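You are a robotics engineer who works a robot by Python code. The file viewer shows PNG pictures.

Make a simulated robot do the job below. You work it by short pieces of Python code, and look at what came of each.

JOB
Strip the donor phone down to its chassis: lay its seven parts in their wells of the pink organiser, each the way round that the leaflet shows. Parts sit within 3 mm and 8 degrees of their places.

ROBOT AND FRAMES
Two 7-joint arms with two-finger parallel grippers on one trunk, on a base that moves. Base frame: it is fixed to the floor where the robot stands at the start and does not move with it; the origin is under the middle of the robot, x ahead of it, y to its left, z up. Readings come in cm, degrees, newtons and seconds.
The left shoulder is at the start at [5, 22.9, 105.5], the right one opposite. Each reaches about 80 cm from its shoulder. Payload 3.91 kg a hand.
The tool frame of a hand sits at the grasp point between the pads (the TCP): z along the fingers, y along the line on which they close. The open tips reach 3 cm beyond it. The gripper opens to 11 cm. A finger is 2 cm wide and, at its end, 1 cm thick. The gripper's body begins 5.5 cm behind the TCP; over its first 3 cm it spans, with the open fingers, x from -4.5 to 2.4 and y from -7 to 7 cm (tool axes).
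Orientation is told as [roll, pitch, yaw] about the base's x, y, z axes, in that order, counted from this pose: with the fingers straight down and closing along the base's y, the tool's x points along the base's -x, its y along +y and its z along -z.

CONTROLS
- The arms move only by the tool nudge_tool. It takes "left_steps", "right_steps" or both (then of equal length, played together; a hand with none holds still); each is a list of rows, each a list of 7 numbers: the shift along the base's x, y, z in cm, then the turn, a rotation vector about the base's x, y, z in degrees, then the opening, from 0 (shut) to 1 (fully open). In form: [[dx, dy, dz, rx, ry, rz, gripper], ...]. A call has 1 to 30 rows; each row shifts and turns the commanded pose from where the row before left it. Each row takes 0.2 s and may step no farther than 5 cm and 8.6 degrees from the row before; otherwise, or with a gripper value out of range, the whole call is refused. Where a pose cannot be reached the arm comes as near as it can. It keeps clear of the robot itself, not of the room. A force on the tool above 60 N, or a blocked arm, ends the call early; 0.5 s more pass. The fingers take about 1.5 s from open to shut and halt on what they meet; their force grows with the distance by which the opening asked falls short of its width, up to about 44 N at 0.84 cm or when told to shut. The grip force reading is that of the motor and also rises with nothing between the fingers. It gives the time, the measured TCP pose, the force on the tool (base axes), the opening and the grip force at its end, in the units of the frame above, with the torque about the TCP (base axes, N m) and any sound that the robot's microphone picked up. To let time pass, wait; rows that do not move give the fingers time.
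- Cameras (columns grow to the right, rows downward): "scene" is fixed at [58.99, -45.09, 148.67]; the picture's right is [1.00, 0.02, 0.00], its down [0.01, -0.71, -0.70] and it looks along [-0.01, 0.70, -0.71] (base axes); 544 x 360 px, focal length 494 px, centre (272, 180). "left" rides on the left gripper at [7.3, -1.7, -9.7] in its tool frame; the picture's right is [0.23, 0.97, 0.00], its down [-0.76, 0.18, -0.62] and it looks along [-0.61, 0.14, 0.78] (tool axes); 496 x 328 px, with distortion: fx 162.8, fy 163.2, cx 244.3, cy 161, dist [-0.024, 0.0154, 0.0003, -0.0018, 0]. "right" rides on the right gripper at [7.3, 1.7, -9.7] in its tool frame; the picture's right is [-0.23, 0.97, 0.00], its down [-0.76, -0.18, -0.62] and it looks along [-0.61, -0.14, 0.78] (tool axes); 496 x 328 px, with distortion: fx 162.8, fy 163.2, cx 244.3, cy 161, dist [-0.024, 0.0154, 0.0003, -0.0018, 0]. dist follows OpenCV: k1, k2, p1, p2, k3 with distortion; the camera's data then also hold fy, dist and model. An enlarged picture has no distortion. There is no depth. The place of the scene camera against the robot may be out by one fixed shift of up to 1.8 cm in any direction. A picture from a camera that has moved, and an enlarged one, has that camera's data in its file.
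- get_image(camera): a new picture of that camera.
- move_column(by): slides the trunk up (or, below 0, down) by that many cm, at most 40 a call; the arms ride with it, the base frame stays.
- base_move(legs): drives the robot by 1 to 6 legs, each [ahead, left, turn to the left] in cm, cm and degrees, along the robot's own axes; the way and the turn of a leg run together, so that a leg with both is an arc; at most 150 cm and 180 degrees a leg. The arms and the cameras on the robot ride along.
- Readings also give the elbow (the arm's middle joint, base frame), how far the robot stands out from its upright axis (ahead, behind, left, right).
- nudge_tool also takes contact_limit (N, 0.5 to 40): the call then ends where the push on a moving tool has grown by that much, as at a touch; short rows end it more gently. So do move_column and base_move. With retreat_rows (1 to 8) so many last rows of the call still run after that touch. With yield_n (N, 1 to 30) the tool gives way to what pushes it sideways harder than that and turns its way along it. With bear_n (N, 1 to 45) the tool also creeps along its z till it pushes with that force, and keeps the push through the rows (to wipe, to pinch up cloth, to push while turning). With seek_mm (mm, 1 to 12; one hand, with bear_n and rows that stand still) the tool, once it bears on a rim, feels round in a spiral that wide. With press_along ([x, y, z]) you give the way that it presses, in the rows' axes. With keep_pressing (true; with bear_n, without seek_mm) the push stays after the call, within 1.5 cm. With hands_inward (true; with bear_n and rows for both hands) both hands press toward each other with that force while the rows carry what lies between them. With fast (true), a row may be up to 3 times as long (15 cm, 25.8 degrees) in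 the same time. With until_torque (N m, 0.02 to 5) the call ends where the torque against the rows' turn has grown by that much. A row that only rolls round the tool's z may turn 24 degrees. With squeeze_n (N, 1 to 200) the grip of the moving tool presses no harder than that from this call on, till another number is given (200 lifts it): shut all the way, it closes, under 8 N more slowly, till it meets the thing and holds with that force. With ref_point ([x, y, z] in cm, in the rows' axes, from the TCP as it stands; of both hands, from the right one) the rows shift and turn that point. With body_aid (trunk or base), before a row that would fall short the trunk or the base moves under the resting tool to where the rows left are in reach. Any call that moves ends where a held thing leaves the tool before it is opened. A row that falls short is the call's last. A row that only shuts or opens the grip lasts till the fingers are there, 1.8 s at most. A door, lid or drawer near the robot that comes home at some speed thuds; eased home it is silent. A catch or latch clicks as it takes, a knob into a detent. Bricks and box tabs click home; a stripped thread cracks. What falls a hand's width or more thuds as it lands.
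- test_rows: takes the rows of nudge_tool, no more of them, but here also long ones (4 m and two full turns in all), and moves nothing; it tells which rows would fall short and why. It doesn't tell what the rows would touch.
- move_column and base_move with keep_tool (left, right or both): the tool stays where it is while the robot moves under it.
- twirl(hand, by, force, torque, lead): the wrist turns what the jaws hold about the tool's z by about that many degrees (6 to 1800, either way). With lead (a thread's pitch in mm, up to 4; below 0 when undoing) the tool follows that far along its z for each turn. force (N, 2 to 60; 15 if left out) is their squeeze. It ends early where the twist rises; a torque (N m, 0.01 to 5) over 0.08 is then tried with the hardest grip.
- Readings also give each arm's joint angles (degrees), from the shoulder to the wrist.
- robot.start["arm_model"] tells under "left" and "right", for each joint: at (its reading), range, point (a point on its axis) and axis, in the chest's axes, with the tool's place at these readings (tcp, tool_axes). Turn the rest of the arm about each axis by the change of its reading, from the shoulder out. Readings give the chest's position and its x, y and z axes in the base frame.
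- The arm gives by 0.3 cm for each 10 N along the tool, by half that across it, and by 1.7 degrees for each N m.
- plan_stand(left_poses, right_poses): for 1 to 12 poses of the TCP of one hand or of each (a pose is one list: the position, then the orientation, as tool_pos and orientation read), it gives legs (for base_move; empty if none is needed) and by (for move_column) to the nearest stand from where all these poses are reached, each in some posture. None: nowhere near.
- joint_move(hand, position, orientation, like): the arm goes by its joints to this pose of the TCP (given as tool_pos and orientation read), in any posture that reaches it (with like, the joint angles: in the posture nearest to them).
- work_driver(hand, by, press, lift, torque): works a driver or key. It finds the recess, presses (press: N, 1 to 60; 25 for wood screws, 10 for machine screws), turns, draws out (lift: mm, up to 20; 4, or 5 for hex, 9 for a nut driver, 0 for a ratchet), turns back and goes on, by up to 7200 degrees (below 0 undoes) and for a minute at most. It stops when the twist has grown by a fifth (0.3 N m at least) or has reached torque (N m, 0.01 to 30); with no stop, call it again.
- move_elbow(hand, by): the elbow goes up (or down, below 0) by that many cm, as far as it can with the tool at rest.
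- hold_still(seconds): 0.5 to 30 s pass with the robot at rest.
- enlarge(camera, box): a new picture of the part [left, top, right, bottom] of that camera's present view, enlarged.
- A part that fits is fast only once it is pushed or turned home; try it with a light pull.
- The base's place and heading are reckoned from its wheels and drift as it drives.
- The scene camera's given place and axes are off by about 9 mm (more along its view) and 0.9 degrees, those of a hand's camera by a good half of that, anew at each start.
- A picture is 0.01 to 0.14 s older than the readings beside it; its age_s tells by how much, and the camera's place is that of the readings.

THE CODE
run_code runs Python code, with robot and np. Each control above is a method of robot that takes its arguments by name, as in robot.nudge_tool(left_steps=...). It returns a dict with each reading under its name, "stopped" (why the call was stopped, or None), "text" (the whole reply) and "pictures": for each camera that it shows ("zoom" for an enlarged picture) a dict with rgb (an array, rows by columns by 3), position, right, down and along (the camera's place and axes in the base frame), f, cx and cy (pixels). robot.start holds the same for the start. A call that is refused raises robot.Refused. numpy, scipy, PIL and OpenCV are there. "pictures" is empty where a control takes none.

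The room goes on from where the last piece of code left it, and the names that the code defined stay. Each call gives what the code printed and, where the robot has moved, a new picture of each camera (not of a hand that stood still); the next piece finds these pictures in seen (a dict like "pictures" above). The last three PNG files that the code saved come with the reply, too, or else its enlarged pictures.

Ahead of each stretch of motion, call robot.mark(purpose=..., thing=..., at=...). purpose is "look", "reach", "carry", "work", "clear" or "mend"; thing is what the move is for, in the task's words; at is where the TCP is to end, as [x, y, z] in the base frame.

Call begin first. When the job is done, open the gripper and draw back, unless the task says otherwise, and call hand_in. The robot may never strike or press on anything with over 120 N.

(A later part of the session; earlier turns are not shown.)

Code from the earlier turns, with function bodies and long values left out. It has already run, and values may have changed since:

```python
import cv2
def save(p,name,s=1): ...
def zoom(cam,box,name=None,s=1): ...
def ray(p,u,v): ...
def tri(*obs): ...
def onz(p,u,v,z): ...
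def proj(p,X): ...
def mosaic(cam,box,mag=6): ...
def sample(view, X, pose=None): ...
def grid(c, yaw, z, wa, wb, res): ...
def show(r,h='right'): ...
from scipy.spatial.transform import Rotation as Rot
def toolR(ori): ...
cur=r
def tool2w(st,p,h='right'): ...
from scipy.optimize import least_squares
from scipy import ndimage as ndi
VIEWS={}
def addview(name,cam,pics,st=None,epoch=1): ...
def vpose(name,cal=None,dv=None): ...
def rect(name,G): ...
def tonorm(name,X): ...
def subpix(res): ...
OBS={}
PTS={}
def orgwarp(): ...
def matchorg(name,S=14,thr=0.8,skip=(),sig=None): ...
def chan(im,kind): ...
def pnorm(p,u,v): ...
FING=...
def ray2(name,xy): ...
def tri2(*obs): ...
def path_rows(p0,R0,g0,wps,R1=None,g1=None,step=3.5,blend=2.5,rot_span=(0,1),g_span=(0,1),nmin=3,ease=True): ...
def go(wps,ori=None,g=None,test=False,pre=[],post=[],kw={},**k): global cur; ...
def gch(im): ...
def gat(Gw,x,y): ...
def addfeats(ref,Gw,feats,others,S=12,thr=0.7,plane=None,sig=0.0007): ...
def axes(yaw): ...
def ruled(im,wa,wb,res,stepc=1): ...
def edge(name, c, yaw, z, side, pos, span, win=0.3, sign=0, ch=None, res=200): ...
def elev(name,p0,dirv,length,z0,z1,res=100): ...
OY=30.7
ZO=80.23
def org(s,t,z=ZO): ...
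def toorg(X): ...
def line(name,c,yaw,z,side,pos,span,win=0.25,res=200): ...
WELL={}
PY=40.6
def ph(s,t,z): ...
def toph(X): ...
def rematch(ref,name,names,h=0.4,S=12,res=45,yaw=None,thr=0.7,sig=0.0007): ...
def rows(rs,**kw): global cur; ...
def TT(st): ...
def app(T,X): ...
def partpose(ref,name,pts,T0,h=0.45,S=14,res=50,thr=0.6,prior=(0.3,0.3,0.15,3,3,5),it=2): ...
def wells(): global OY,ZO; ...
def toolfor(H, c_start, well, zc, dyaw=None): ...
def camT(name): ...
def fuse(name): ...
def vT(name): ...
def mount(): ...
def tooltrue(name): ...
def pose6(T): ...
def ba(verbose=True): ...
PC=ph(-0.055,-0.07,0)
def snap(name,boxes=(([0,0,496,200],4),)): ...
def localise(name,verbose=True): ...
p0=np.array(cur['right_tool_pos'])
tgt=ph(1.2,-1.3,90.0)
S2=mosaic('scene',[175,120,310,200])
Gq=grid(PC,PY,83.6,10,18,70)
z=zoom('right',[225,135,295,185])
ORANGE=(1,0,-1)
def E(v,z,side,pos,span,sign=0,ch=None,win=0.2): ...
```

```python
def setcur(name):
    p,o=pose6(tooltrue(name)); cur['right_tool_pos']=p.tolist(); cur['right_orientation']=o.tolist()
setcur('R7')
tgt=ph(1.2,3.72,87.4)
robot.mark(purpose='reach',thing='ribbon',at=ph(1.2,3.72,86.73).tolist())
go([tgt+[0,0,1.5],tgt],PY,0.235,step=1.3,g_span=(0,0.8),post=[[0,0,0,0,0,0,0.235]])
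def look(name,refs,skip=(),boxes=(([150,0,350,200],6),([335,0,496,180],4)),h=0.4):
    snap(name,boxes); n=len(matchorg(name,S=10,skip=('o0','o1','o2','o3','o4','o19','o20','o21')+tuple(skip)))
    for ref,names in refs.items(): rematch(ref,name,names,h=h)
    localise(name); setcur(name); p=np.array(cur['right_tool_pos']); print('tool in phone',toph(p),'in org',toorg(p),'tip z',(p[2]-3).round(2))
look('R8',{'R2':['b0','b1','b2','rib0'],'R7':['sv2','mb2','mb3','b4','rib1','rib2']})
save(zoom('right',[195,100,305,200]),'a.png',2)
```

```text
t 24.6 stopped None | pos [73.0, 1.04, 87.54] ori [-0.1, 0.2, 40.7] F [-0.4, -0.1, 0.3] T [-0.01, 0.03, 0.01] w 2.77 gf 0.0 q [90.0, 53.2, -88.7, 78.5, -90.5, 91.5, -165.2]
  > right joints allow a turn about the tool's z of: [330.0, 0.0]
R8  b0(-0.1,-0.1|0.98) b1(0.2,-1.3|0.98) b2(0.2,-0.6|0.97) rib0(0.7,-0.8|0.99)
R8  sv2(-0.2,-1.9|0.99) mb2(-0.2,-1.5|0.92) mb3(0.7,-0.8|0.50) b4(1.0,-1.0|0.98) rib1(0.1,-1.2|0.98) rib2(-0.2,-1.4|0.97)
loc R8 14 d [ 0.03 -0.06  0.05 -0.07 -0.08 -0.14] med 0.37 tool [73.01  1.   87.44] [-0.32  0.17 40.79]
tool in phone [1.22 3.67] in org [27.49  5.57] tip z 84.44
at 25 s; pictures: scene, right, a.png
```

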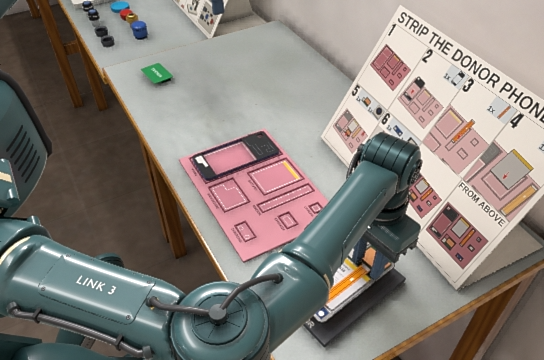

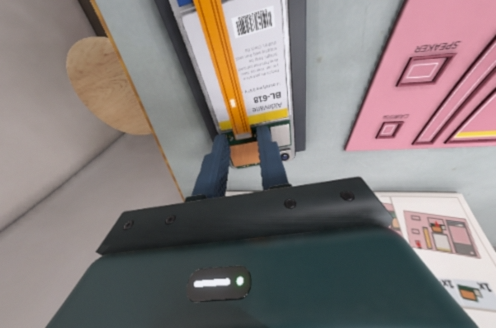

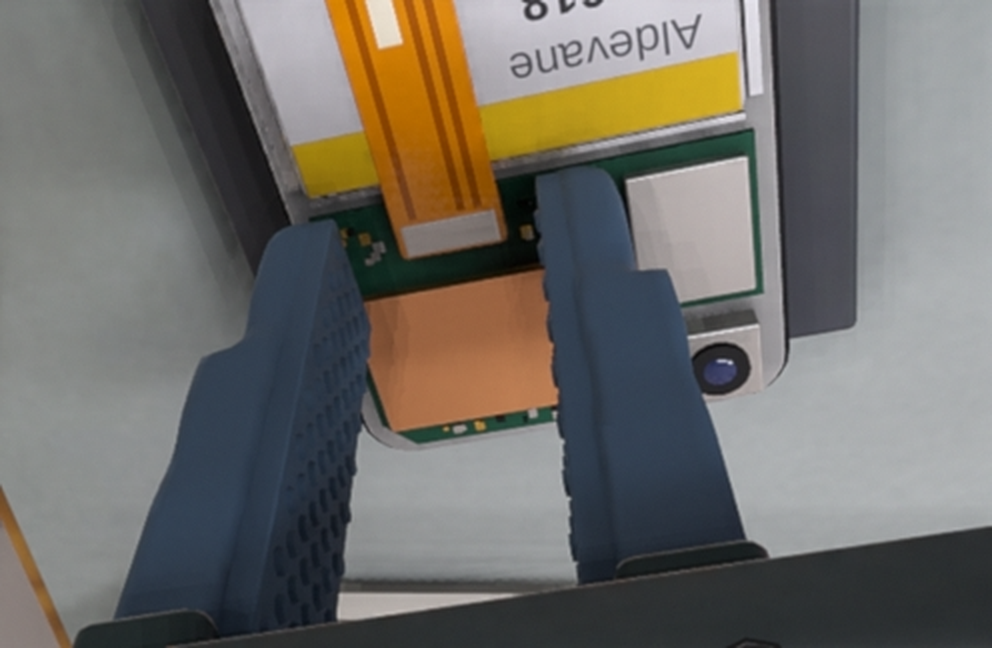

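```python
rt,up=axes(PY); d=0.05*up-0.02*rt
rows([[d[0],d[1],-0.3,0.2,-0.1,-0.1,0.235],[0,0,-0.22,0,0,0,0.235],[0,0,-0.14,0,0,0,0.235],[0,0,-0.08,0,0,0,0.235],[0,0,-0.06,0,0,0,0.235]],contact_limit=2)
look('R9',{'R2':['b0','b1','b2','rib0'],'R7':['sv2','mb2','b4','rib1','rib2']})
save(zoom('right',[205,105,290,170]),'a.png',2)
```

```text
t 25.8 stopped stopped in row 4 (right hand): the force on the tool changed by as much as was asked; the commanded pose now lies on the row's line, as far along as the tool got | pos [72.96, 1.1, 86.94] ori [0.2, -0.1, 40.9] F [0.0, -0.5, 0.7] T [-0.01, -0.05, 0.0] w 2.56 gf 0.0 q [89.4, 53.4, -88.5, 78.6, -90.4, 90.8, -165.2]
  > stopped in row 4 (right hand): the force on the tool changed by as much as was asked; the commanded pose now lies on the row's line, as far along as the tool got
R9  b0(1.5,-0.7|0.93) b1(1.6,-0.7|0.97) b2(1.7,-0.6|0.96) rib0(1.5,-0.6|0.98)
R9  sv2(1.3,-0.5|0.99) mb2(1.5,-0.2|0.92) b4(1.6,-0.8|0.98) rib1(0.9,-0.4|0.97) rib2(0.4,-0.7|0.97)
loc R9 14 d [ 0.03 -0.01 -0.01  0.02 -0.01  0.03] med 0.17 tool [73.    1.07 87.03] [ 0.17 -0.11 40.81]
tool in phone [1.16 3.71] in org [27.41  5.6 ] tip z 84.03
at 26 s; pictures: scene, right, a.png
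```

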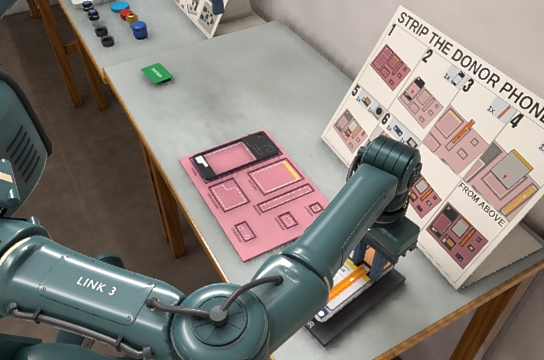

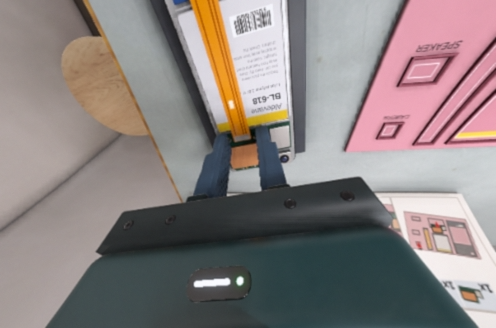

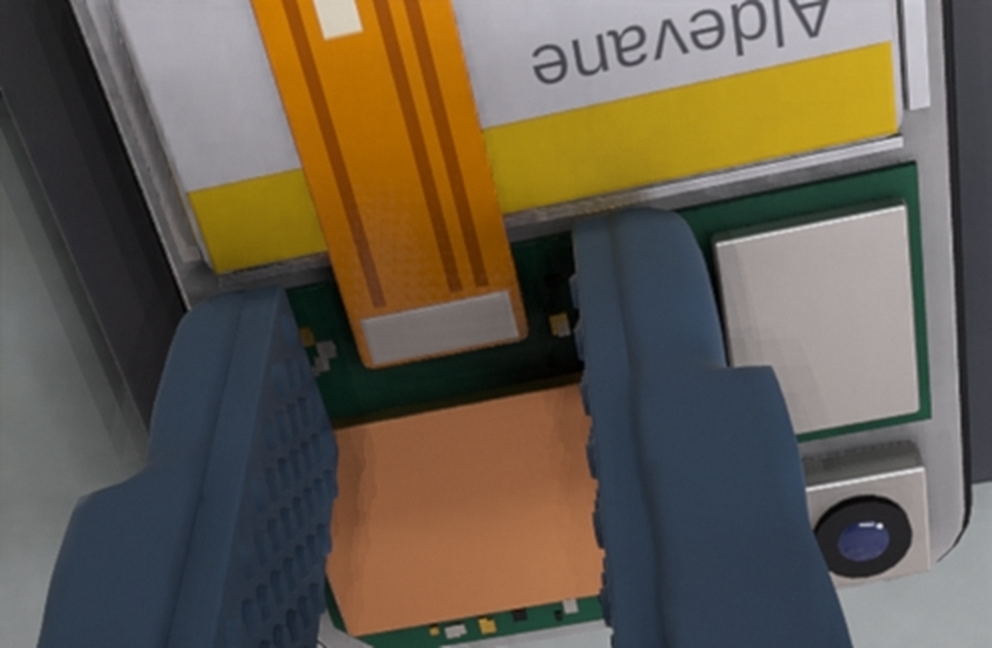

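```python
za=zoom('right',[205,105,290,170])
cands=[(pnorm(za,285/2,288/2),-1,2.56),(pnorm(za,573/2,226/2),1,2.56),(FING[0][3],-1,11.01),(FING[2][3],1,11.01)]
Mi=np.linalg.inv(mount())
def ff(x):
    r=[]
    for xy,sg,w in cands:
        d=app(Mi,[x[0],x[1]+sg*(w/2+x[3]),x[2]]); r+=list((d[:2]/d[2]-xy)/0.001)
    return r
s=least_squares(ff,[1,0,3,0]); print(s.x,s.fun)
z=zoom('scene',[350,235,410,290]); addview('St','scene',[z])
im=cv2.resize(z['rgb'],None,fx=2,fy=2,interpolation=cv2.INTER_CUBIC)
Tt=tooltrue('R9')
for sy in(-1,1):
    for sx in(-1,1):
        for dy in(0,1):
            xy=tonorm('St',app(Tt,[sx*0.97,sy*(1.28+dy),3])); u,v=2*(z['cx']+z['f']*xy[0]),2*(z['cy']+z['f']*xy[1]); cv2.circle(im,(int(u),int(v)),3,(255,0,0) if dy else (0,255,0),-1)
save(im,'a.png')
addfeats('S2',grid(org(*WELL['frame']),OY,81.2,12,20,55),[('ff',(252,318),25)],['R7'],S=20,thr=0.3)
print(VIEWS['R9']['pics'][0]['position'],VIEWS['R8']['pics'][0]['position'])
```

```text
[ 0.87 -0.02  3.18  0.07] [-0.9  -1.17 -0.58  0.18  0.85  0.67  0.64  0.32]
ff 
[66.42 -2.48 96.81] [66.39 -2.49 97.2 ]
at 26 s; pictures: a.png
```

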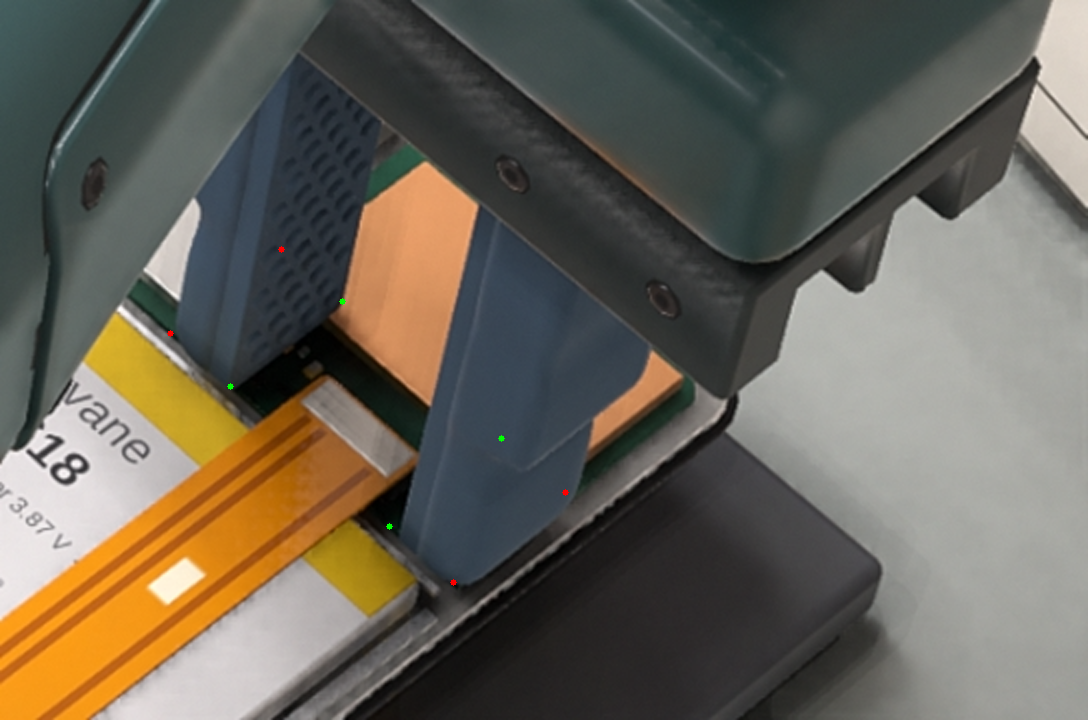

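```python
for a,b in (((573,226),(230,386)),((285,288),(401,541))):
    X,e=tri2(('R9',pnorm(za,a[0]/2,a[1]/2)),('St',pnorm(z,b[0]/2,b[1]/2))); print(toph(X),X[2],e,'in tool',app(np.linalg.inv(Tt),X))
FING=[(v,sy,sx,xy,11.01+0.14) for v,sy,sx,xy,w in FING[:4]]+[('R9',-1,1,cands[0][0],2.56+0.14),('R9',1,1,cands[1][0],2.56+0.14)]
for n in ('sh2','wall2','cam0','ff','b3'):
    for k in [k for k in OBS if k[1]==n]: OBS.pop(k)
    PTS.pop(n,None)
old={n:PTS[n].copy() for n in PTS}
ba()
sh=np.mean([PTS[n]-old[n] for n in ('b0','b1','b2','rib0','rib1','rib2','rib3')],0); print('shift',sh); PC=PC+[sh[0],sh[1],0]
wells()
for v in('R8','R9'):
    p=tooltrue(v)[:3,3]; print(v,toph(p),p[2]-3,'reading',VIEWS[v]['st']['right_tool_pos'][2]-3)
print({n:round(PTS[n][2],2) for n in ('b0','rib0','sh0','sh1','mb0','mb2','mb3')})
```

```text
[-0.2   2.82] 83.89697260948586 [0.0, 0.0] in tool [0.89 1.35 3.13]
[2.54 2.91] 83.71261110655556 [0.02, 0.02] in tool [ 0.81 -1.39  3.31]
cost 50.3 {'scene': array([ 0.52, -0.32,  0.95,  0.48, -0.4 , -0.1 ]), 'left': array([ 0.35,  0.24, -0.18, -0.12, -0.8 , -0.29]), 'right': array([ 0.19, -0.08, -0.68, -0.09, -0.27, -0.19]), 'drift': array([-0.05, -0.02,  0.04])} {'a': np.float64(0.9808847132535834), 'zt': np.float64(3.0056722718932543)}
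sd right [0.02 0.03 0.05 0.04 0.05 0.05] planes {'btop': 84.01, 'ftop': 84.25, 'org': 80.48} [0.06 0.05 0.05]
S 42 med 0.17 d [ 0.  0. -0. -0.  0. -0.] bad []
L0 37 med 0.18 d [ 0.01 -0.01  0.03  0.    0.02  0.03] bad []
R0 30 med 0.25 d [-0.01  0.01 -0.02  0.02  0.03  0.01] bad []
R1 31 med 0.33 d [-0.03  0.01  0.02 -0.   -0.03  0.04] bad []
L1 12 med 0.31 d [-0.    0.02 -0.03 -0.01 -0.05 -0.04] bad []
R2 25 med 0.22 d [-0.01  0.07 -0.03 -0.03  0.04 -0.09] bad []
R3 15 med 0.21 d [ 0.04 -0.05 -0.    0.04 -0.09  0.09] bad []
R4 12 med 0.24 d [-0.01 -0.03  0.03  0.05 -0.   -0.02] bad []
R5 19 med 0.25 d [-0.04  0.04 -0.03 -0.07 -0.    0.07] bad []
S1 21 med 0.14 d [-0. -0.  0.  0. -0.  0.] bad []
R6 16 med 0.17 d [ 0.06 -0.   -0.02 -0.03  0.02  0.02] bad []
R7 36 med 0.16 d [-0.04 -0.    0.03  0.01  0.08 -0.04] bad []
R8 14 med 0.27 d [ 0.03 -0.05  0.04 -0.04 -0.06 -0.11] bad []
R9 14 med 0.15 d [ 0.02 -0.   -0.02  0.04  0.    0.06] bad []
fing [ 0.1   0.42  0.28  0.32  0.37  0.18  0.45 -0.54 -0.63 -0.53 -0.46  0.15]
shift [-0.09 -0.05  0.17]
80.48248043198434 30.647709564834297 {'frame': array([-9.14,  0.82]), 'battery': array([-0.23,  4.96]), 'ribbon': array([5.77, 3.84]), 'camera': array([10.68,  7.44]), 'speaker': array([10.68,  1.33]), 'main': array([-0.24, -5.15]), 'charging': array([ 9.22, -6.35])}
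R8 [1.25 3.77] 84.45111563557522 reading 84.50457602488615
R9 [1.18 3.81] 84.03715194716823 reading 84.02882390478128
{'b0': np.float64(84.01), 'rib0': np.float64(84.1), 'sh0': np.float64(83.9), 'sh1': np.float64(83.92), 'mb0': np.float64(83.76), 'mb2': np.float64(83.66), 'mb3': np.float64(83.62)}
at 26 s; pictures: none, as the robot has not moved
```

```python
rt,up=axes(PY); d=-0.06*up+0.02*rt
rows([[d[0],d[1],-0.16,0,0,0,0.235],[0,0,0,0,0,0,0.235],[0,0,0,0,0,0,0.235]])
look('R10',{'R2':['b0','b1','b2','rib0'],'R7':['sv2','mb2','b4','rib1','rib2']})
save(zoom('right',[205,105,290,170]),'a.png',2)
```

```text
t 26.5 stopped None | pos [72.96, 1.1, 86.93] ori [0.1, -0.2, 40.9] F [-0.4, -0.7, 4.0] T [0.03, -0.05, 0.01] w 2.57 gf 0.1 q [89.3, 53.4, -88.5, 78.7, -90.5, 90.6, -165.2]
R10  b0(-1.3,-1.2|0.96) b1(-1.4,0.0|0.98) b2(-1.2,-0.5|0.96) rib0(-2.2,-0.0|0.99)
R10  sv2(-1.2,0.9|0.99) mb2(-0.9,0.9|0.93) b4(-3.0,0.0|0.98) rib1(-2.5,1.0|0.97) rib2(-3.5,0.9|0.97)
loc R10 14 d [-0.05  0.04 -0.07  0.03  0.01  0.08] med 0.13 tool [72.99  1.07 87.03] [ 0.17 -0.23 40.78]
tool in phone [1.18 3.8 ] in org [27.41  5.6 ] tip z 84.03
at 27 s; pictures: scene, a.png
```

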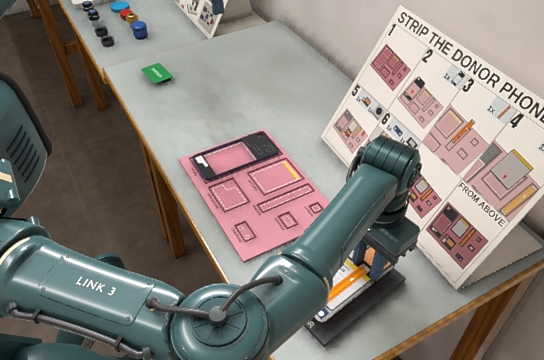

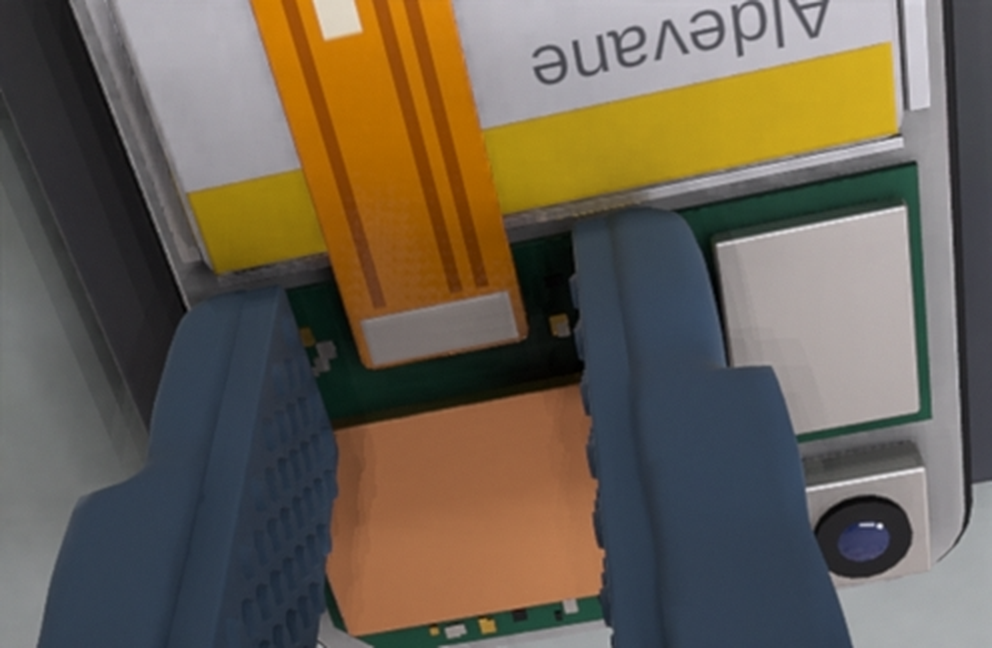

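```python
TIP=3.12
robot.mark(purpose='work',thing='ribbon',at=(np.array(cur['right_tool_pos'])+[0,0,1.5]).tolist())
rows([[0,0,0.11,0,0,0,0.235],[0,0,0,0,0,0,0]],squeeze_n=16)
look('R11',{'R2':['b0','b1','b2'],'R7':['sv2','mb2','b4']})
save(zoom('right',[205,105,290,170]),'a.png',2)
if 1.3<cur['right_grip_width']<1.75:
    rows([[0,0,d,0,0,0,0] for d in (0.08,0.12,0.15,0.15,0.2,0.25,0.3,0.3)],contact_limit=14)
    save(zoom('right',[130,0,350,170]),'b.png',2); save(zoom('scene',[290,235,410,325]),'c.png',2)
```

```text
t 28.1 stopped None | pos [72.97, 1.11, 86.94] ori [-0.1, -0.2, 40.7] F [0.2, -0.5, 2.9] T [0.0, -0.01, -0.02] w 1.55 gf 12.8 q [89.4, 53.3, -88.5, 78.6, -90.6, 90.8, -165.1]
R11  b0(0.2,-1.7|0.98) b1(0.5,-1.1|0.98) b2(0.5,-1.3|0.96)
R11  sv2(0.7,-0.8|0.99) mb2(0.9,-0.7|0.93) b4(1.1,-0.8|0.99)
loc R11 11 d [ 0.01  0.   -0.04  0.05  0.   -0.07] med 0.2 tool [73.    1.08 87.02] [-0.07 -0.06 40.75]
tool in phone [1.18 3.82] in org [27.41  5.61] tip z 84.02
t 30.2 stopped None | pos [72.92, 1.0, 88.46] ori [0.0, -0.2, 40.7] F [0.6, 0.2, 0.1] T [0.0, 0.0, 0.02] w 1.54 gf 13.4 q [90.7, 53.4, -87.9, 78.9, -90.1, 92.7, -164.9]
  > heard: pop
at 30 s; pictures: scene, right, a.png, b.png, c.png
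```

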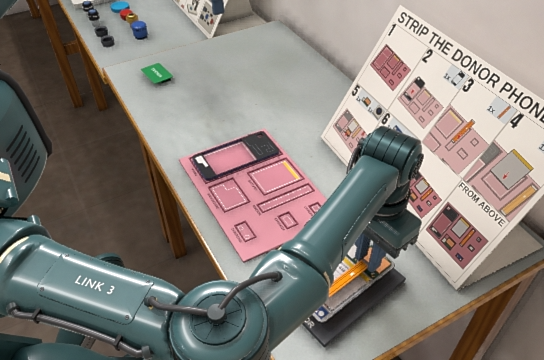

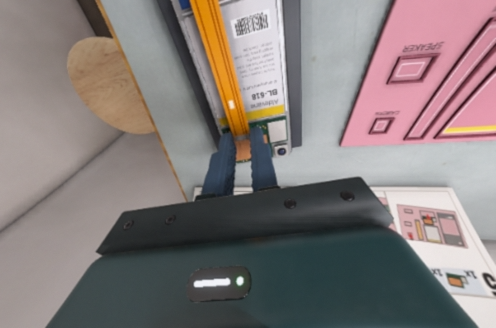

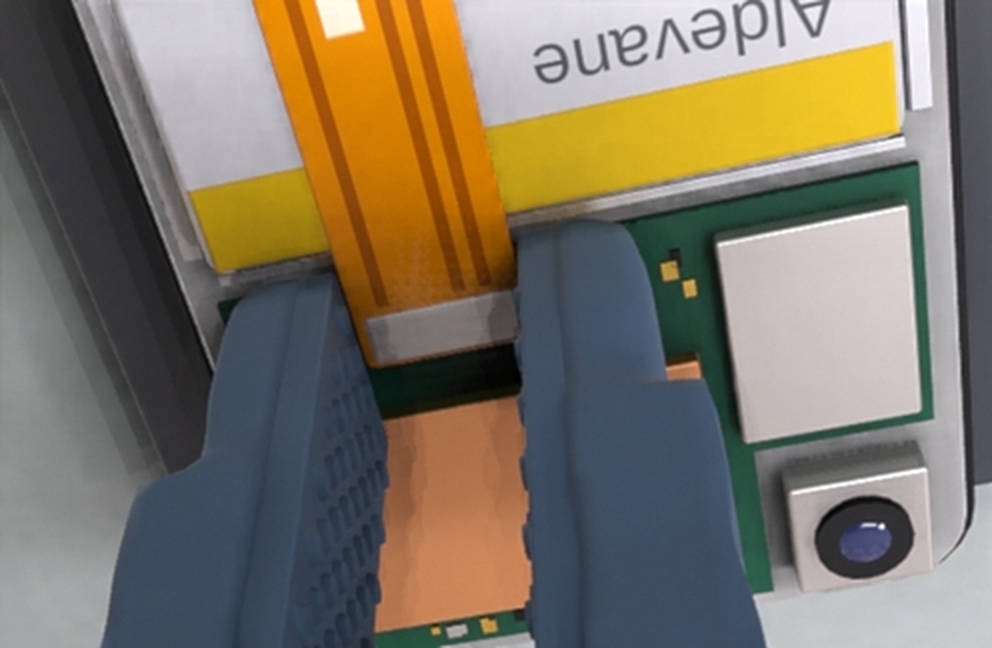

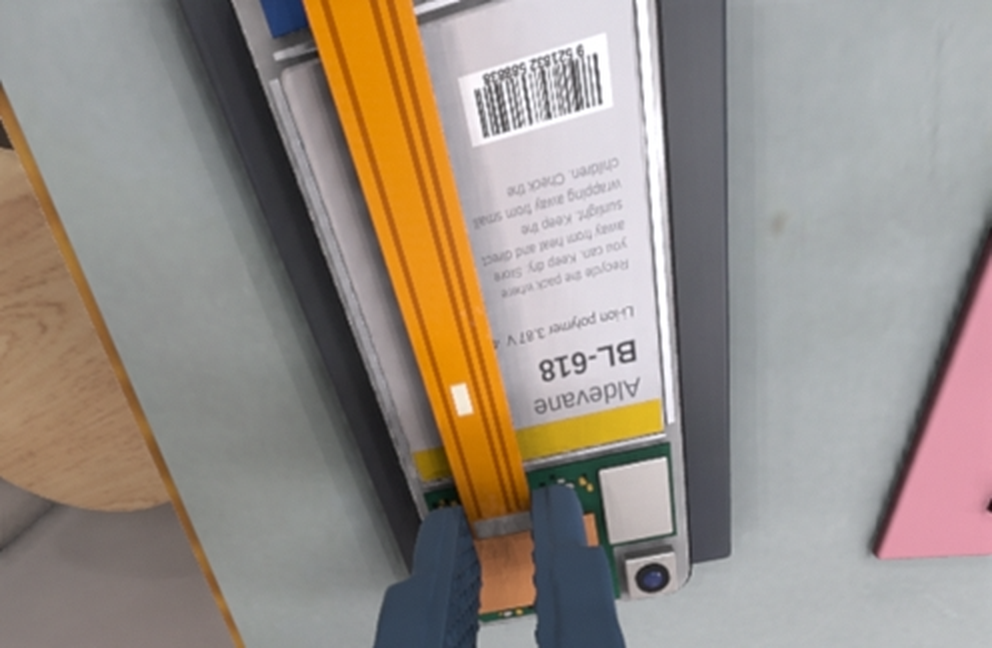

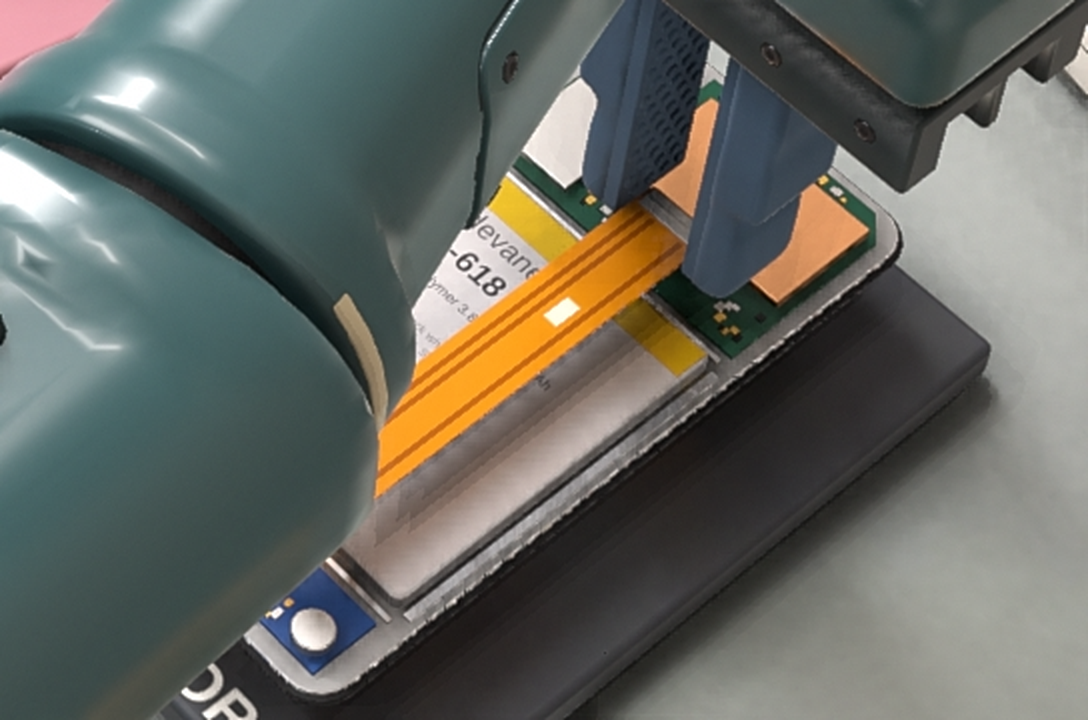

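```python
look('R12',{'R2':['b0','b1'],'R7':['sv2','mb2']})
ZR=float(PTS['rib0'][2])
rl=np.mean([E('R7',ZR,'s',0.42,sp,1,ORANGE) for sp in((-5,-4),(-1,0))]); rr=np.mean([E('R7',ZR,'s',2.0,sp,-1,ORANGE) for sp in((-5,-4),(-1,0))])
rtp=E('R7',ZR,'t',3.87,(0.7,1.7),-1,ORANGE); rb=E('R7',ZR,'t',-6.78,(0.7,1.7),1,ORANGE); print(rl,rr,rtp,rb)
RC=ph((rl+rr)/2,(rtp+rb)/2,ZR)
T0=tooltrue('R12')@np.linalg.inv(tooltrue('R11'))
def edgeT(name,T,z,side,pos,span,sign=0,ch=None,win=0.3,res=200):
    rt,up=axes(PY); a=np.arange(pos-win,pos+win,1/res); b=np.linspace(span[0],span[1],30)
    X=ph(0,0,z)+(a[None,:,None]*rt+b[:,None,None]*up if side=='s' else a[None,:,None]*up+b[:,None,None]*rt)
    im=rect(name,app(T,X)).astype(float); pr=(im.mean(-1) if ch is None else im@np.array(ch,float)).mean(0)
    d=ndi.gaussian_filter1d(pr,2,order=1); d=np.abs(d) if sign==0 else d*sign
    return round(float(a[np.argmax(d)]),3)
for sp in((-5.5,-5),(-4,-3.5),(-2,-1.5),(0,0.5),(2,2.5)): print(sp,edgeT('R12',T0,ZR,'s',rl,sp,1,ORANGE),edgeT('R12',T0,ZR,'s',rr,sp,-1,ORANGE))
S3=mosaic('scene',[290,235,410,325]); addview('S3','scene',S3)
for sp in((-3,-2.5),(-2,-1.5),(0,0.5),(1.5,2.)): print('S',sp,edgeT('S3',T0,ZR,'s',rl,sp,1,ORANGE),edgeT('S3',T0,ZR,'s',rr,sp,-1,ORANGE))
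Gr=grid(ph(1.2,-1.4,0),PY,ZR,4,12,90)
save(np.hstack([ruled(rect('R7',Gr),4,12,90),ruled(rect('R12',app(T0,Gr)),4,12,90),ruled(rect('S3',app(T0,Gr)),4,12,90)]),'a.png')
```

```text
R12  b0(1.0,-1.0|0.99) b1(1.1,-1.0|1.00)
R12  sv2(0.8,-1.1|0.99) mb2(1.0,-0.9|0.91)
loc R12 9 d [ 0.01 -0.   -0.01  0.07  0.02  0.02] med 0.19 tool [72.9   1.06 88.47] [ 0.   -0.05 40.74]
tool in phone [1.13 3.72] in org [27.38  5.51] tip z 85.47
0.4 1.9925000000000002 3.865 -6.785
(-5.5, -5) 0.405 2.012
(-4, -3.5) 0.4 2.007
(-2, -1.5) 0.395 2.002
(0, 0.5) 0.39 1.987
(2, 2.5) 0.38 1.982
S (-3, -2.5) 0.42 1.997
S (-2, -1.5) 0.4 1.997
S (0, 0.5) 0.4 1.992
S (1.5, 2.0) 0.4 1.992
at 30 s; pictures: a.png
```

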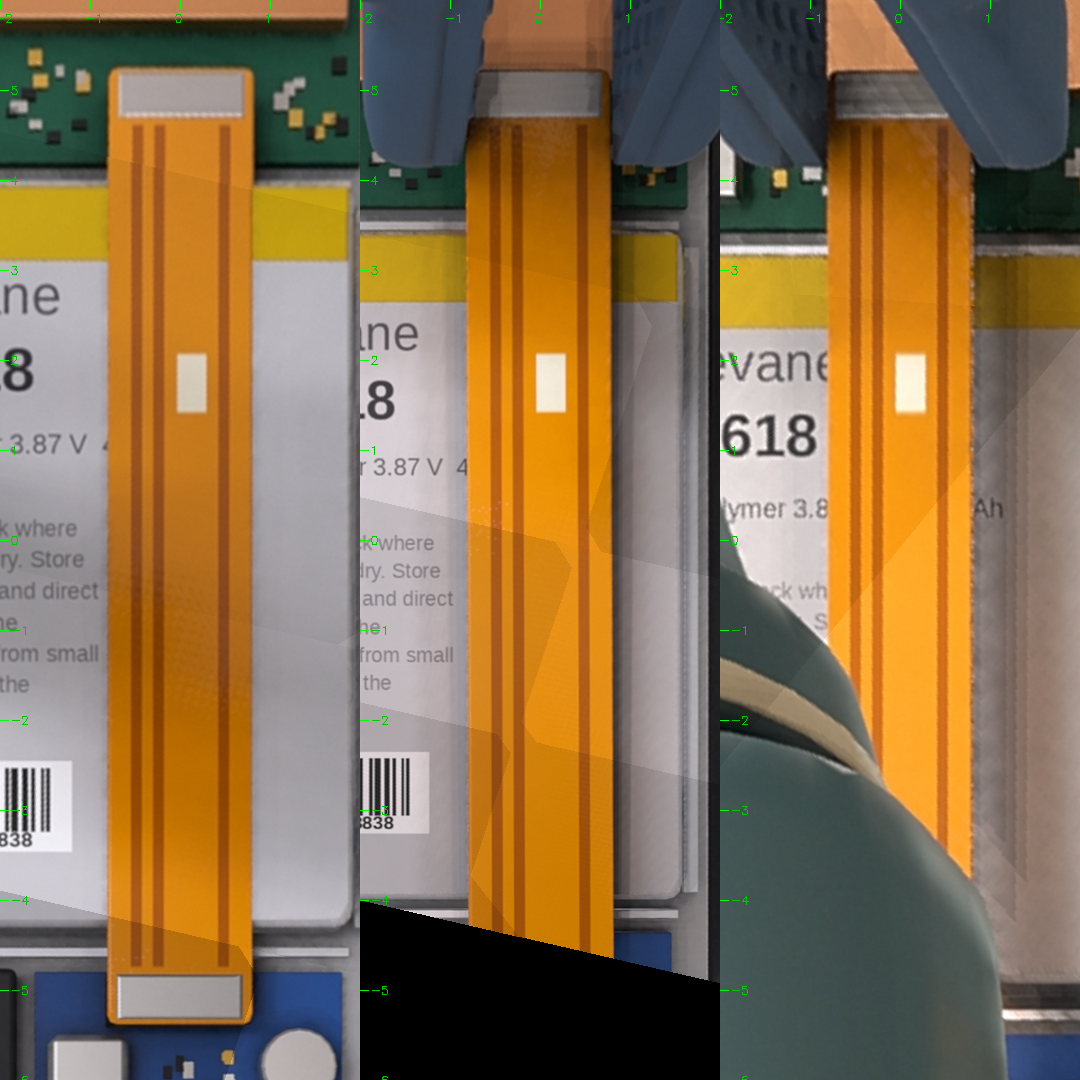

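```python
D=np.eye(4); D[:3,:3]=Rot.from_euler('z',0.19,degrees=True).as_matrix(); c=ph(1.2,-1.5,ZR); D[:3,3]=c-D[:3,:3]@c
H=np.linalg.inv(tooltrue('R12'))@T0@D
p,o=toolfor(H,RC,WELL['ribbon'],ZO+0.44); print(p,o)
p0=np.array(cur['right_tool_pos'])
wp=[p0+[-0.5,1,0.8],[p[0]+0.7,p[1]-1.5,88],p+[0,0,0.7]]
robot.mark(purpose='carry',thing='ribbon',at=p.tolist())
go(wp,o,blend=3,step=3)
def lookorg(name,skip=(),boxes=(([150,0,350,200],6),([335,0,496,180],4),([0,0,165,200],4))):
    snap(name,boxes); m=matchorg(name,S=10,skip=('o0','o1','o2','o3','o4','o19','o20','o21')+tuple(skip)); localise(name); setcur(name)
    p=np.array(cur['right_tool_pos']); print([a[0] for a in m],'tool in org',toorg(p),'tip above floor',(p[2]-TIP-ZO).round(2))
def held(name,c,wn):
    T=tooltrue(name)@H; X=app(T,c); u=T[:3,:3]@axes(PY)[1]
    print('part',toorg(X),'off',toorg(X)-WELL[wn],'z above floor',(X[2]-ZO).round(2),'yaw off',round(np.degrees(np.arctan2(u[1],u[0]))-OY,2),'pitch',round(np.degrees(u[2]),2)); return T
lookorg('R13',skip=('o7','o8'))
T1=held('R13',RC,'ribbon')
for sp in((-5.5,-5),(-2,-1.5),(2,2.5)): print(sp,edgeT('R13',T1,ZR,'s',rl,sp,1,(0,1,-1)),edgeT('R13',T1,ZR,'s',rr,sp,-1,(0,1,-1)))
Gr=grid(org(*WELL['ribbon']),OY,ZO+0.25,5,13,85)
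save(np.hstack([ruled(rect('R1',Gr),5,13,85),ruled(rect('R13',Gr),5,13,85),ruled(rect('R13',app(T1,grid(RC,PY,ZR,5,13,85))),5,13,85)]),'a.png')
```

```text
[64.98 21.48 83.85] [-0.07 -0.06 30.61]
t 33.0 stopped None | pos [65.11, 21.56, 84.66] ori [0.2, -0.1, 30.7] F [0.5, 0.4, 0.4] T [0.0, 0.02, -0.01] w 1.54 gf 13.2 q [86.7, 24.3, -88.3, 69.5, -93.0, 89.0, -135.1]
  > right joints allow a turn about the tool's z of: [310.0, -30.0]
loc R13 5 d [ 0.   -0.01  0.04 -0.04 -0.    0.04] med 0.23 tool [65.14 21.58 84.6 ] [ 0.2  -0.23 30.6 ]
['o6', 'o9', 'o10', 't4', 't5'] tool in org [5.77 9.3 ] tip above floor 0.99
part [5.76 4.03] off [-0.02  0.19] z above floor 1.17 yaw off -0.0 pitch 0.17
(-5.5, -5) 0.395 2.007
(-2, -1.5) 0.395 2.002
(2, 2.5) 0.4 1.997
at 33 s; pictures: scene, right, a.png
```

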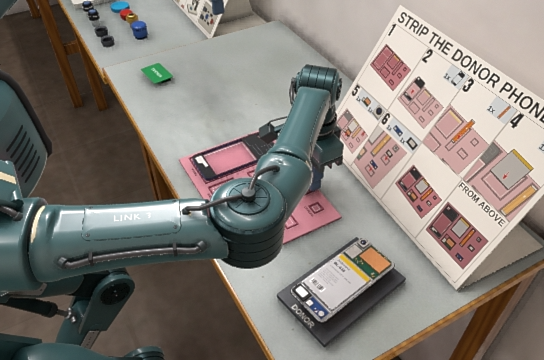

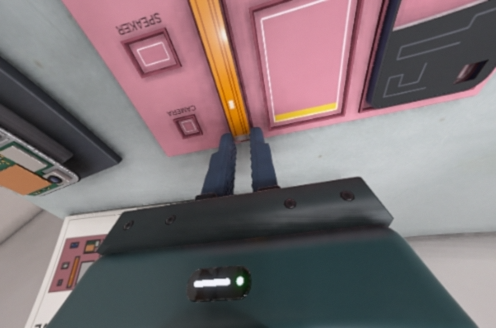

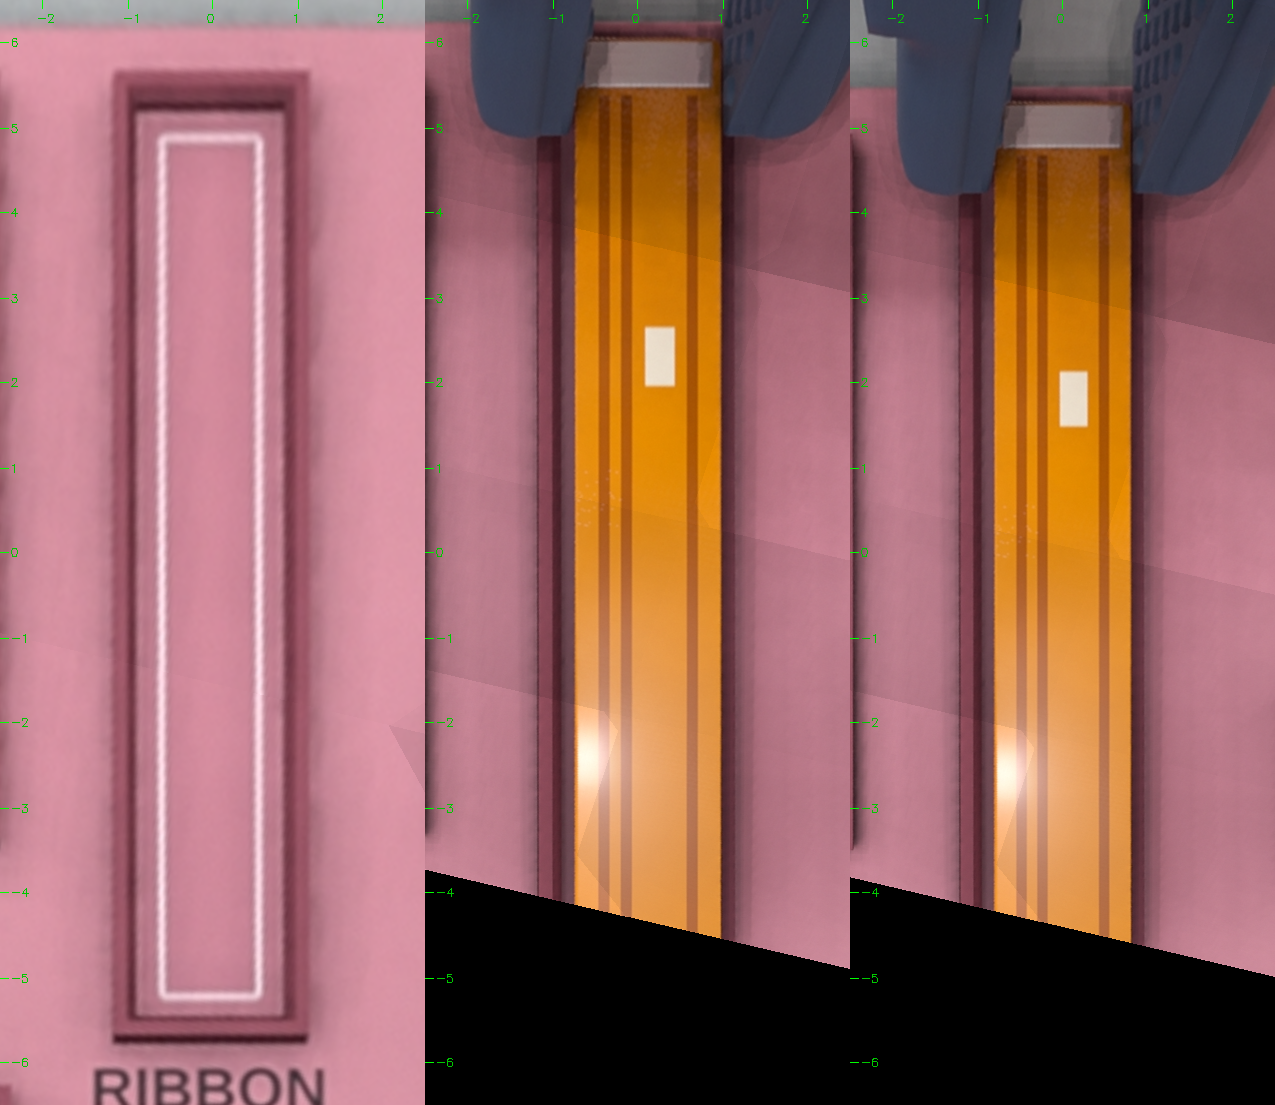

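```python
ort,oup=axes(OY); d=0.02*ort-0.19*oup
rows([[d[0]*.7,d[1]*.7,-0.15,0,0,0,0],[d[0]*.3,d[1]*.3,-0.2,0,0,0,0]])
lookorg('R14',skip=('o7','o8')); T1=held('R14',RC,'ribbon')
```

```text
t 34.0 stopped None | pos [65.04, 21.38, 84.26] ori [-0.2, 0.0, 30.6] F [0.5, 0.4, -0.3] T [0.01, -0.02, 0.02] w 1.54 gf 12.6 q [86.4, 24.4, -88.6, 69.9, -93.2, 89.0, -134.8]
loc R14 5 d [-0.05 -0.05  0.03 -0.03 -0.05  0.04] med 0.43 tool [65.04 21.36 84.27] [-0.2  -0.08 30.54]
['o6', 'o9', 'o10', 't4', 't5'] tool in org [5.9 9.1] tip above floor 0.67
part [5.91 3.82] off [ 0.13 -0.01] z above floor 0.86 yaw off -0.07 pitch 0.02
at 34 s; pictures: scene, right, 386_zoom.png, 387_zoom.png, 388_zoom.png
```

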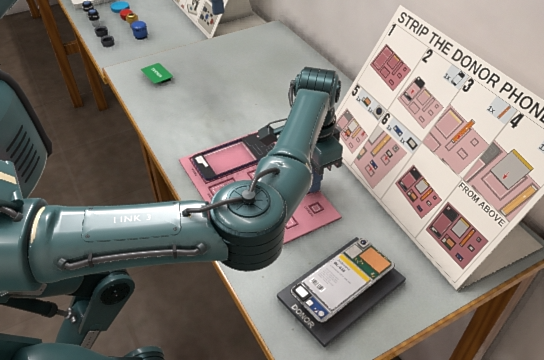

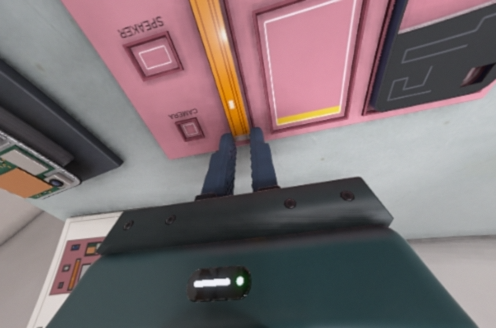

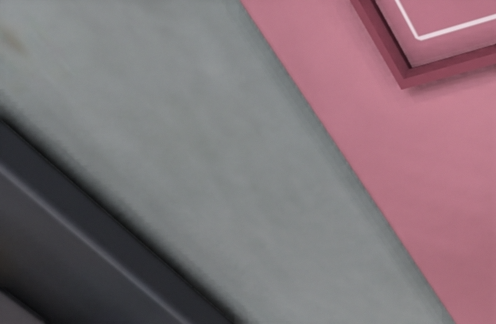

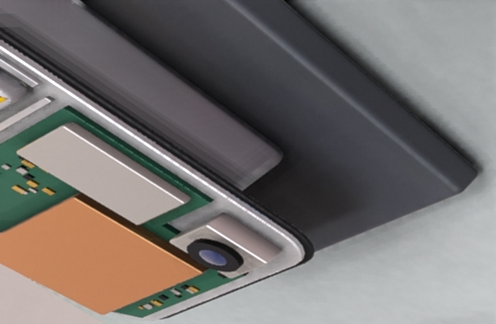

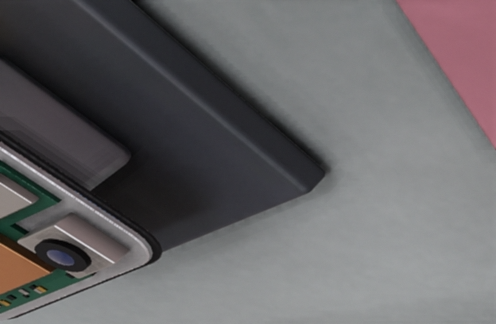

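```python
d=-0.08*ort
rows([[d[0],d[1],-0.1,0,0,0,0],[0,0,-0.16,0,0,0,0],[0,0,-0.12,0,0,0,0],[0,0,-0.07,0,0,0,0]],contact_limit=2)
lookorg('R15',skip=('o7','o8')); T1=held('R15',RC,'ribbon')
for sp in((-5.5,-5),(-2,-1.5),(2,2.5)): print(sp,edgeT('R15',T1,ZR,'s',rl,sp,1,(0,1,-1)),edgeT('R15',T1,ZR,'s',rr,sp,-1,(0,1,-1)))
S4=mosaic('scene',[280,225,410,335]); addview('S4','scene',S4)
save(np.hstack([ruled(rect('R15',Gr),5,13,85),ruled(rect('S4',grid(PC,PY,83.8,10,17,65)),10,17,65)]),'a.png')
```

```text
t 35.3 stopped stopped in row 4 (right hand): the force on the tool changed by as much as was asked; the commanded pose now lies on the row's line, as far along as the tool got | pos [65.01, 21.35, 84.1] ori [-0.3, 0.0, 30.6] F [-0.3, 0.9, -0.2] T [0.05, 0.02, 0.01] w 1.54 gf 12.8 q [86.2, 24.4, -88.7, 70.0, -93.4, 88.7, -134.7]
  > stopped in row 4 (right hand): the force on the tool changed by as much as was asked; the commanded pose now lies on the row's line, as far along as the tool got
loc R15 5 d [ 0.01 -0.07  0.05  0.01  0.02  0.04] med 0.17 tool [64.96 21.4  83.99] [-0.25 -0.04 30.57]
['o6', 'o9', 'o10', 't4', 't5'] tool in org [5.83 9.05] tip above floor 0.38
part [5.84 3.77] off [ 0.07 -0.06] z above floor 0.58 yaw off -0.04 pitch -0.02
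(-5.5, -5) 0.39 2.002
(-2, -1.5) 0.395 2.002
(2, 2.5) 0.4 1.997
at 35 s; pictures: scene, a.png
```

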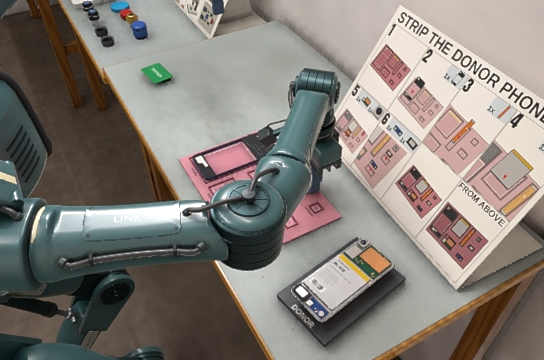

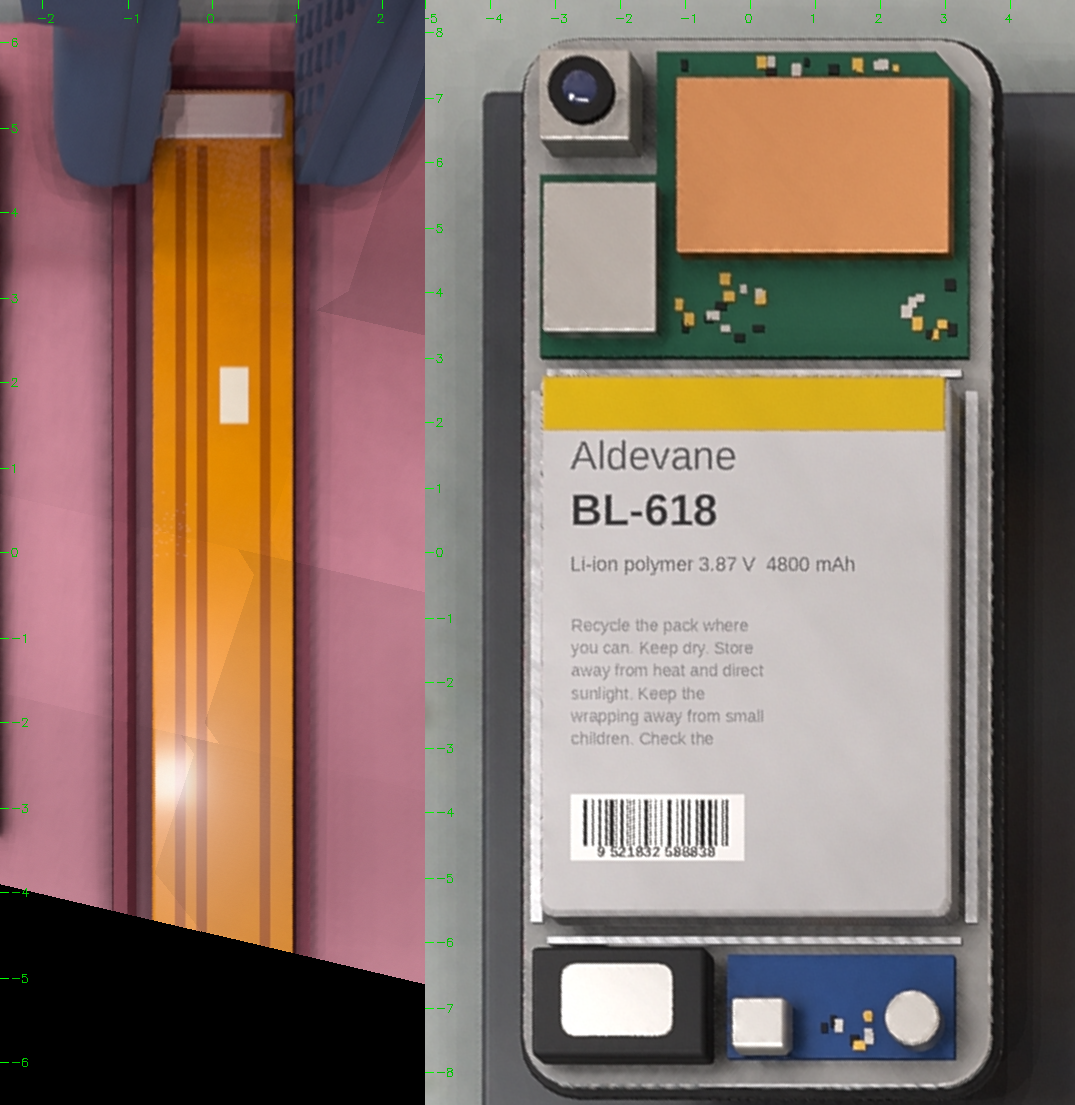

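```python
ZB=float(PTS['b0'][2])
bl=E('R7',ZB,'s',-3.13,(1.9,2.4),1,ORANGE); br=E('R7',ZB,'s',3.07,(1.9,2.4),-1,ORANGE); bt=E('R7',ZB,'t',2.58,(-2,0),-1,ORANGE); bb=E('R7',ZB-0.05,'t',-5.7,(-2,0),1); print(bl,br,bt,bb)
BC=ph((bl+br)/2,(bt+bb)/2,ZB)
p0=np.array(cur['right_tool_pos'])
robot.mark(purpose='clear',thing='ribbon',at=(p0+[0,0,1.5]).tolist())
rows([[0,0,0,0,0,0,0.22],[0,0,0.5,0,0,0,0.22],[0,0,1.0,0,0,0,0.25]])
p0=np.array(cur['right_tool_pos']); tgt=BC+[0,0,TIP+0.6]
robot.mark(purpose='reach',thing='battery',at=(BC+[0,0,TIP-0.28]).tolist())
go([p0+[0.5,-2,4],tgt+[-0.2,1,2.2],tgt],PY,0.66,blend=3,g_span=(0,0.7))
look('R16',{'R2':['b0','b1','b2'],'R7':['sv2','mb2','mb0','mb1','sp0','usb','mic','cb0']},skip=('o7','o8'))
S5=mosaic('scene',[215,160,345,255]); addview('S5','scene',S5)
Gr=grid(org(*WELL['ribbon']),OY,ZO+0.35,5,13,85)
save(np.hstack([ruled(rect('S5',Gr),5,13,85),ruled(rect('R16',Gr),5,13,85),ruled(rect('R16',grid(BC,PY,ZB,10,13,85)),10,13,85)]),'a.png')
```

```text
-3.075 3.085 2.585 -5.67
t 36.6 stopped None | pos [65.08, 21.54, 85.52] ori [-0.3, 0.0, 30.6] F [-0.4, 0.3, -1.0] T [-0.04, -0.03, -0.02] w 2.74 gf 0.1 q [87.6, 24.3, -88.1, 69.8, -92.6, 90.3, -134.8]
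t 39.4 stopped None | pos [67.92, -1.56, 87.66] ori [0.2, -0.3, 40.4] F [0.4, -0.1, -0.4] T [-0.01, -0.03, -0.04] w 7.29 gf 0.1 q [87.3, 62.8, -84.7, 94.8, -90.9, 92.7, -158.2]
  > right joints allow a turn about the tool's z of: [330.0, -10.0]
R16  b0(-1.5,1.3|0.92) b1(-1.4,1.6|0.96) b2(-1.4,1.3|0.96)
R16  sv2(-1.3,1.7|0.99) mb2(-1.4,2.1|0.96) mb0(-1.8,2.5|0.97) mb1(-2.2,2.1|0.99) sp0(-0.9,0.8|1.00) usb(-2.1,0.5|0.92) mic(-2.4,0.6|0.98) cb0(-2.0,0.6|0.97)
loc R16 20 d [-0.04  0.06 -0.03  0.06  0.04  0.04] med 0.26 tool [68.02 -1.59 87.78] [ 0.27 -0.27 40.41]
tool in phone [-0.04 -1.7 ] in org [27.17 -0.03] tip z 84.78
at 39 s; pictures: scene, right, a.png
```

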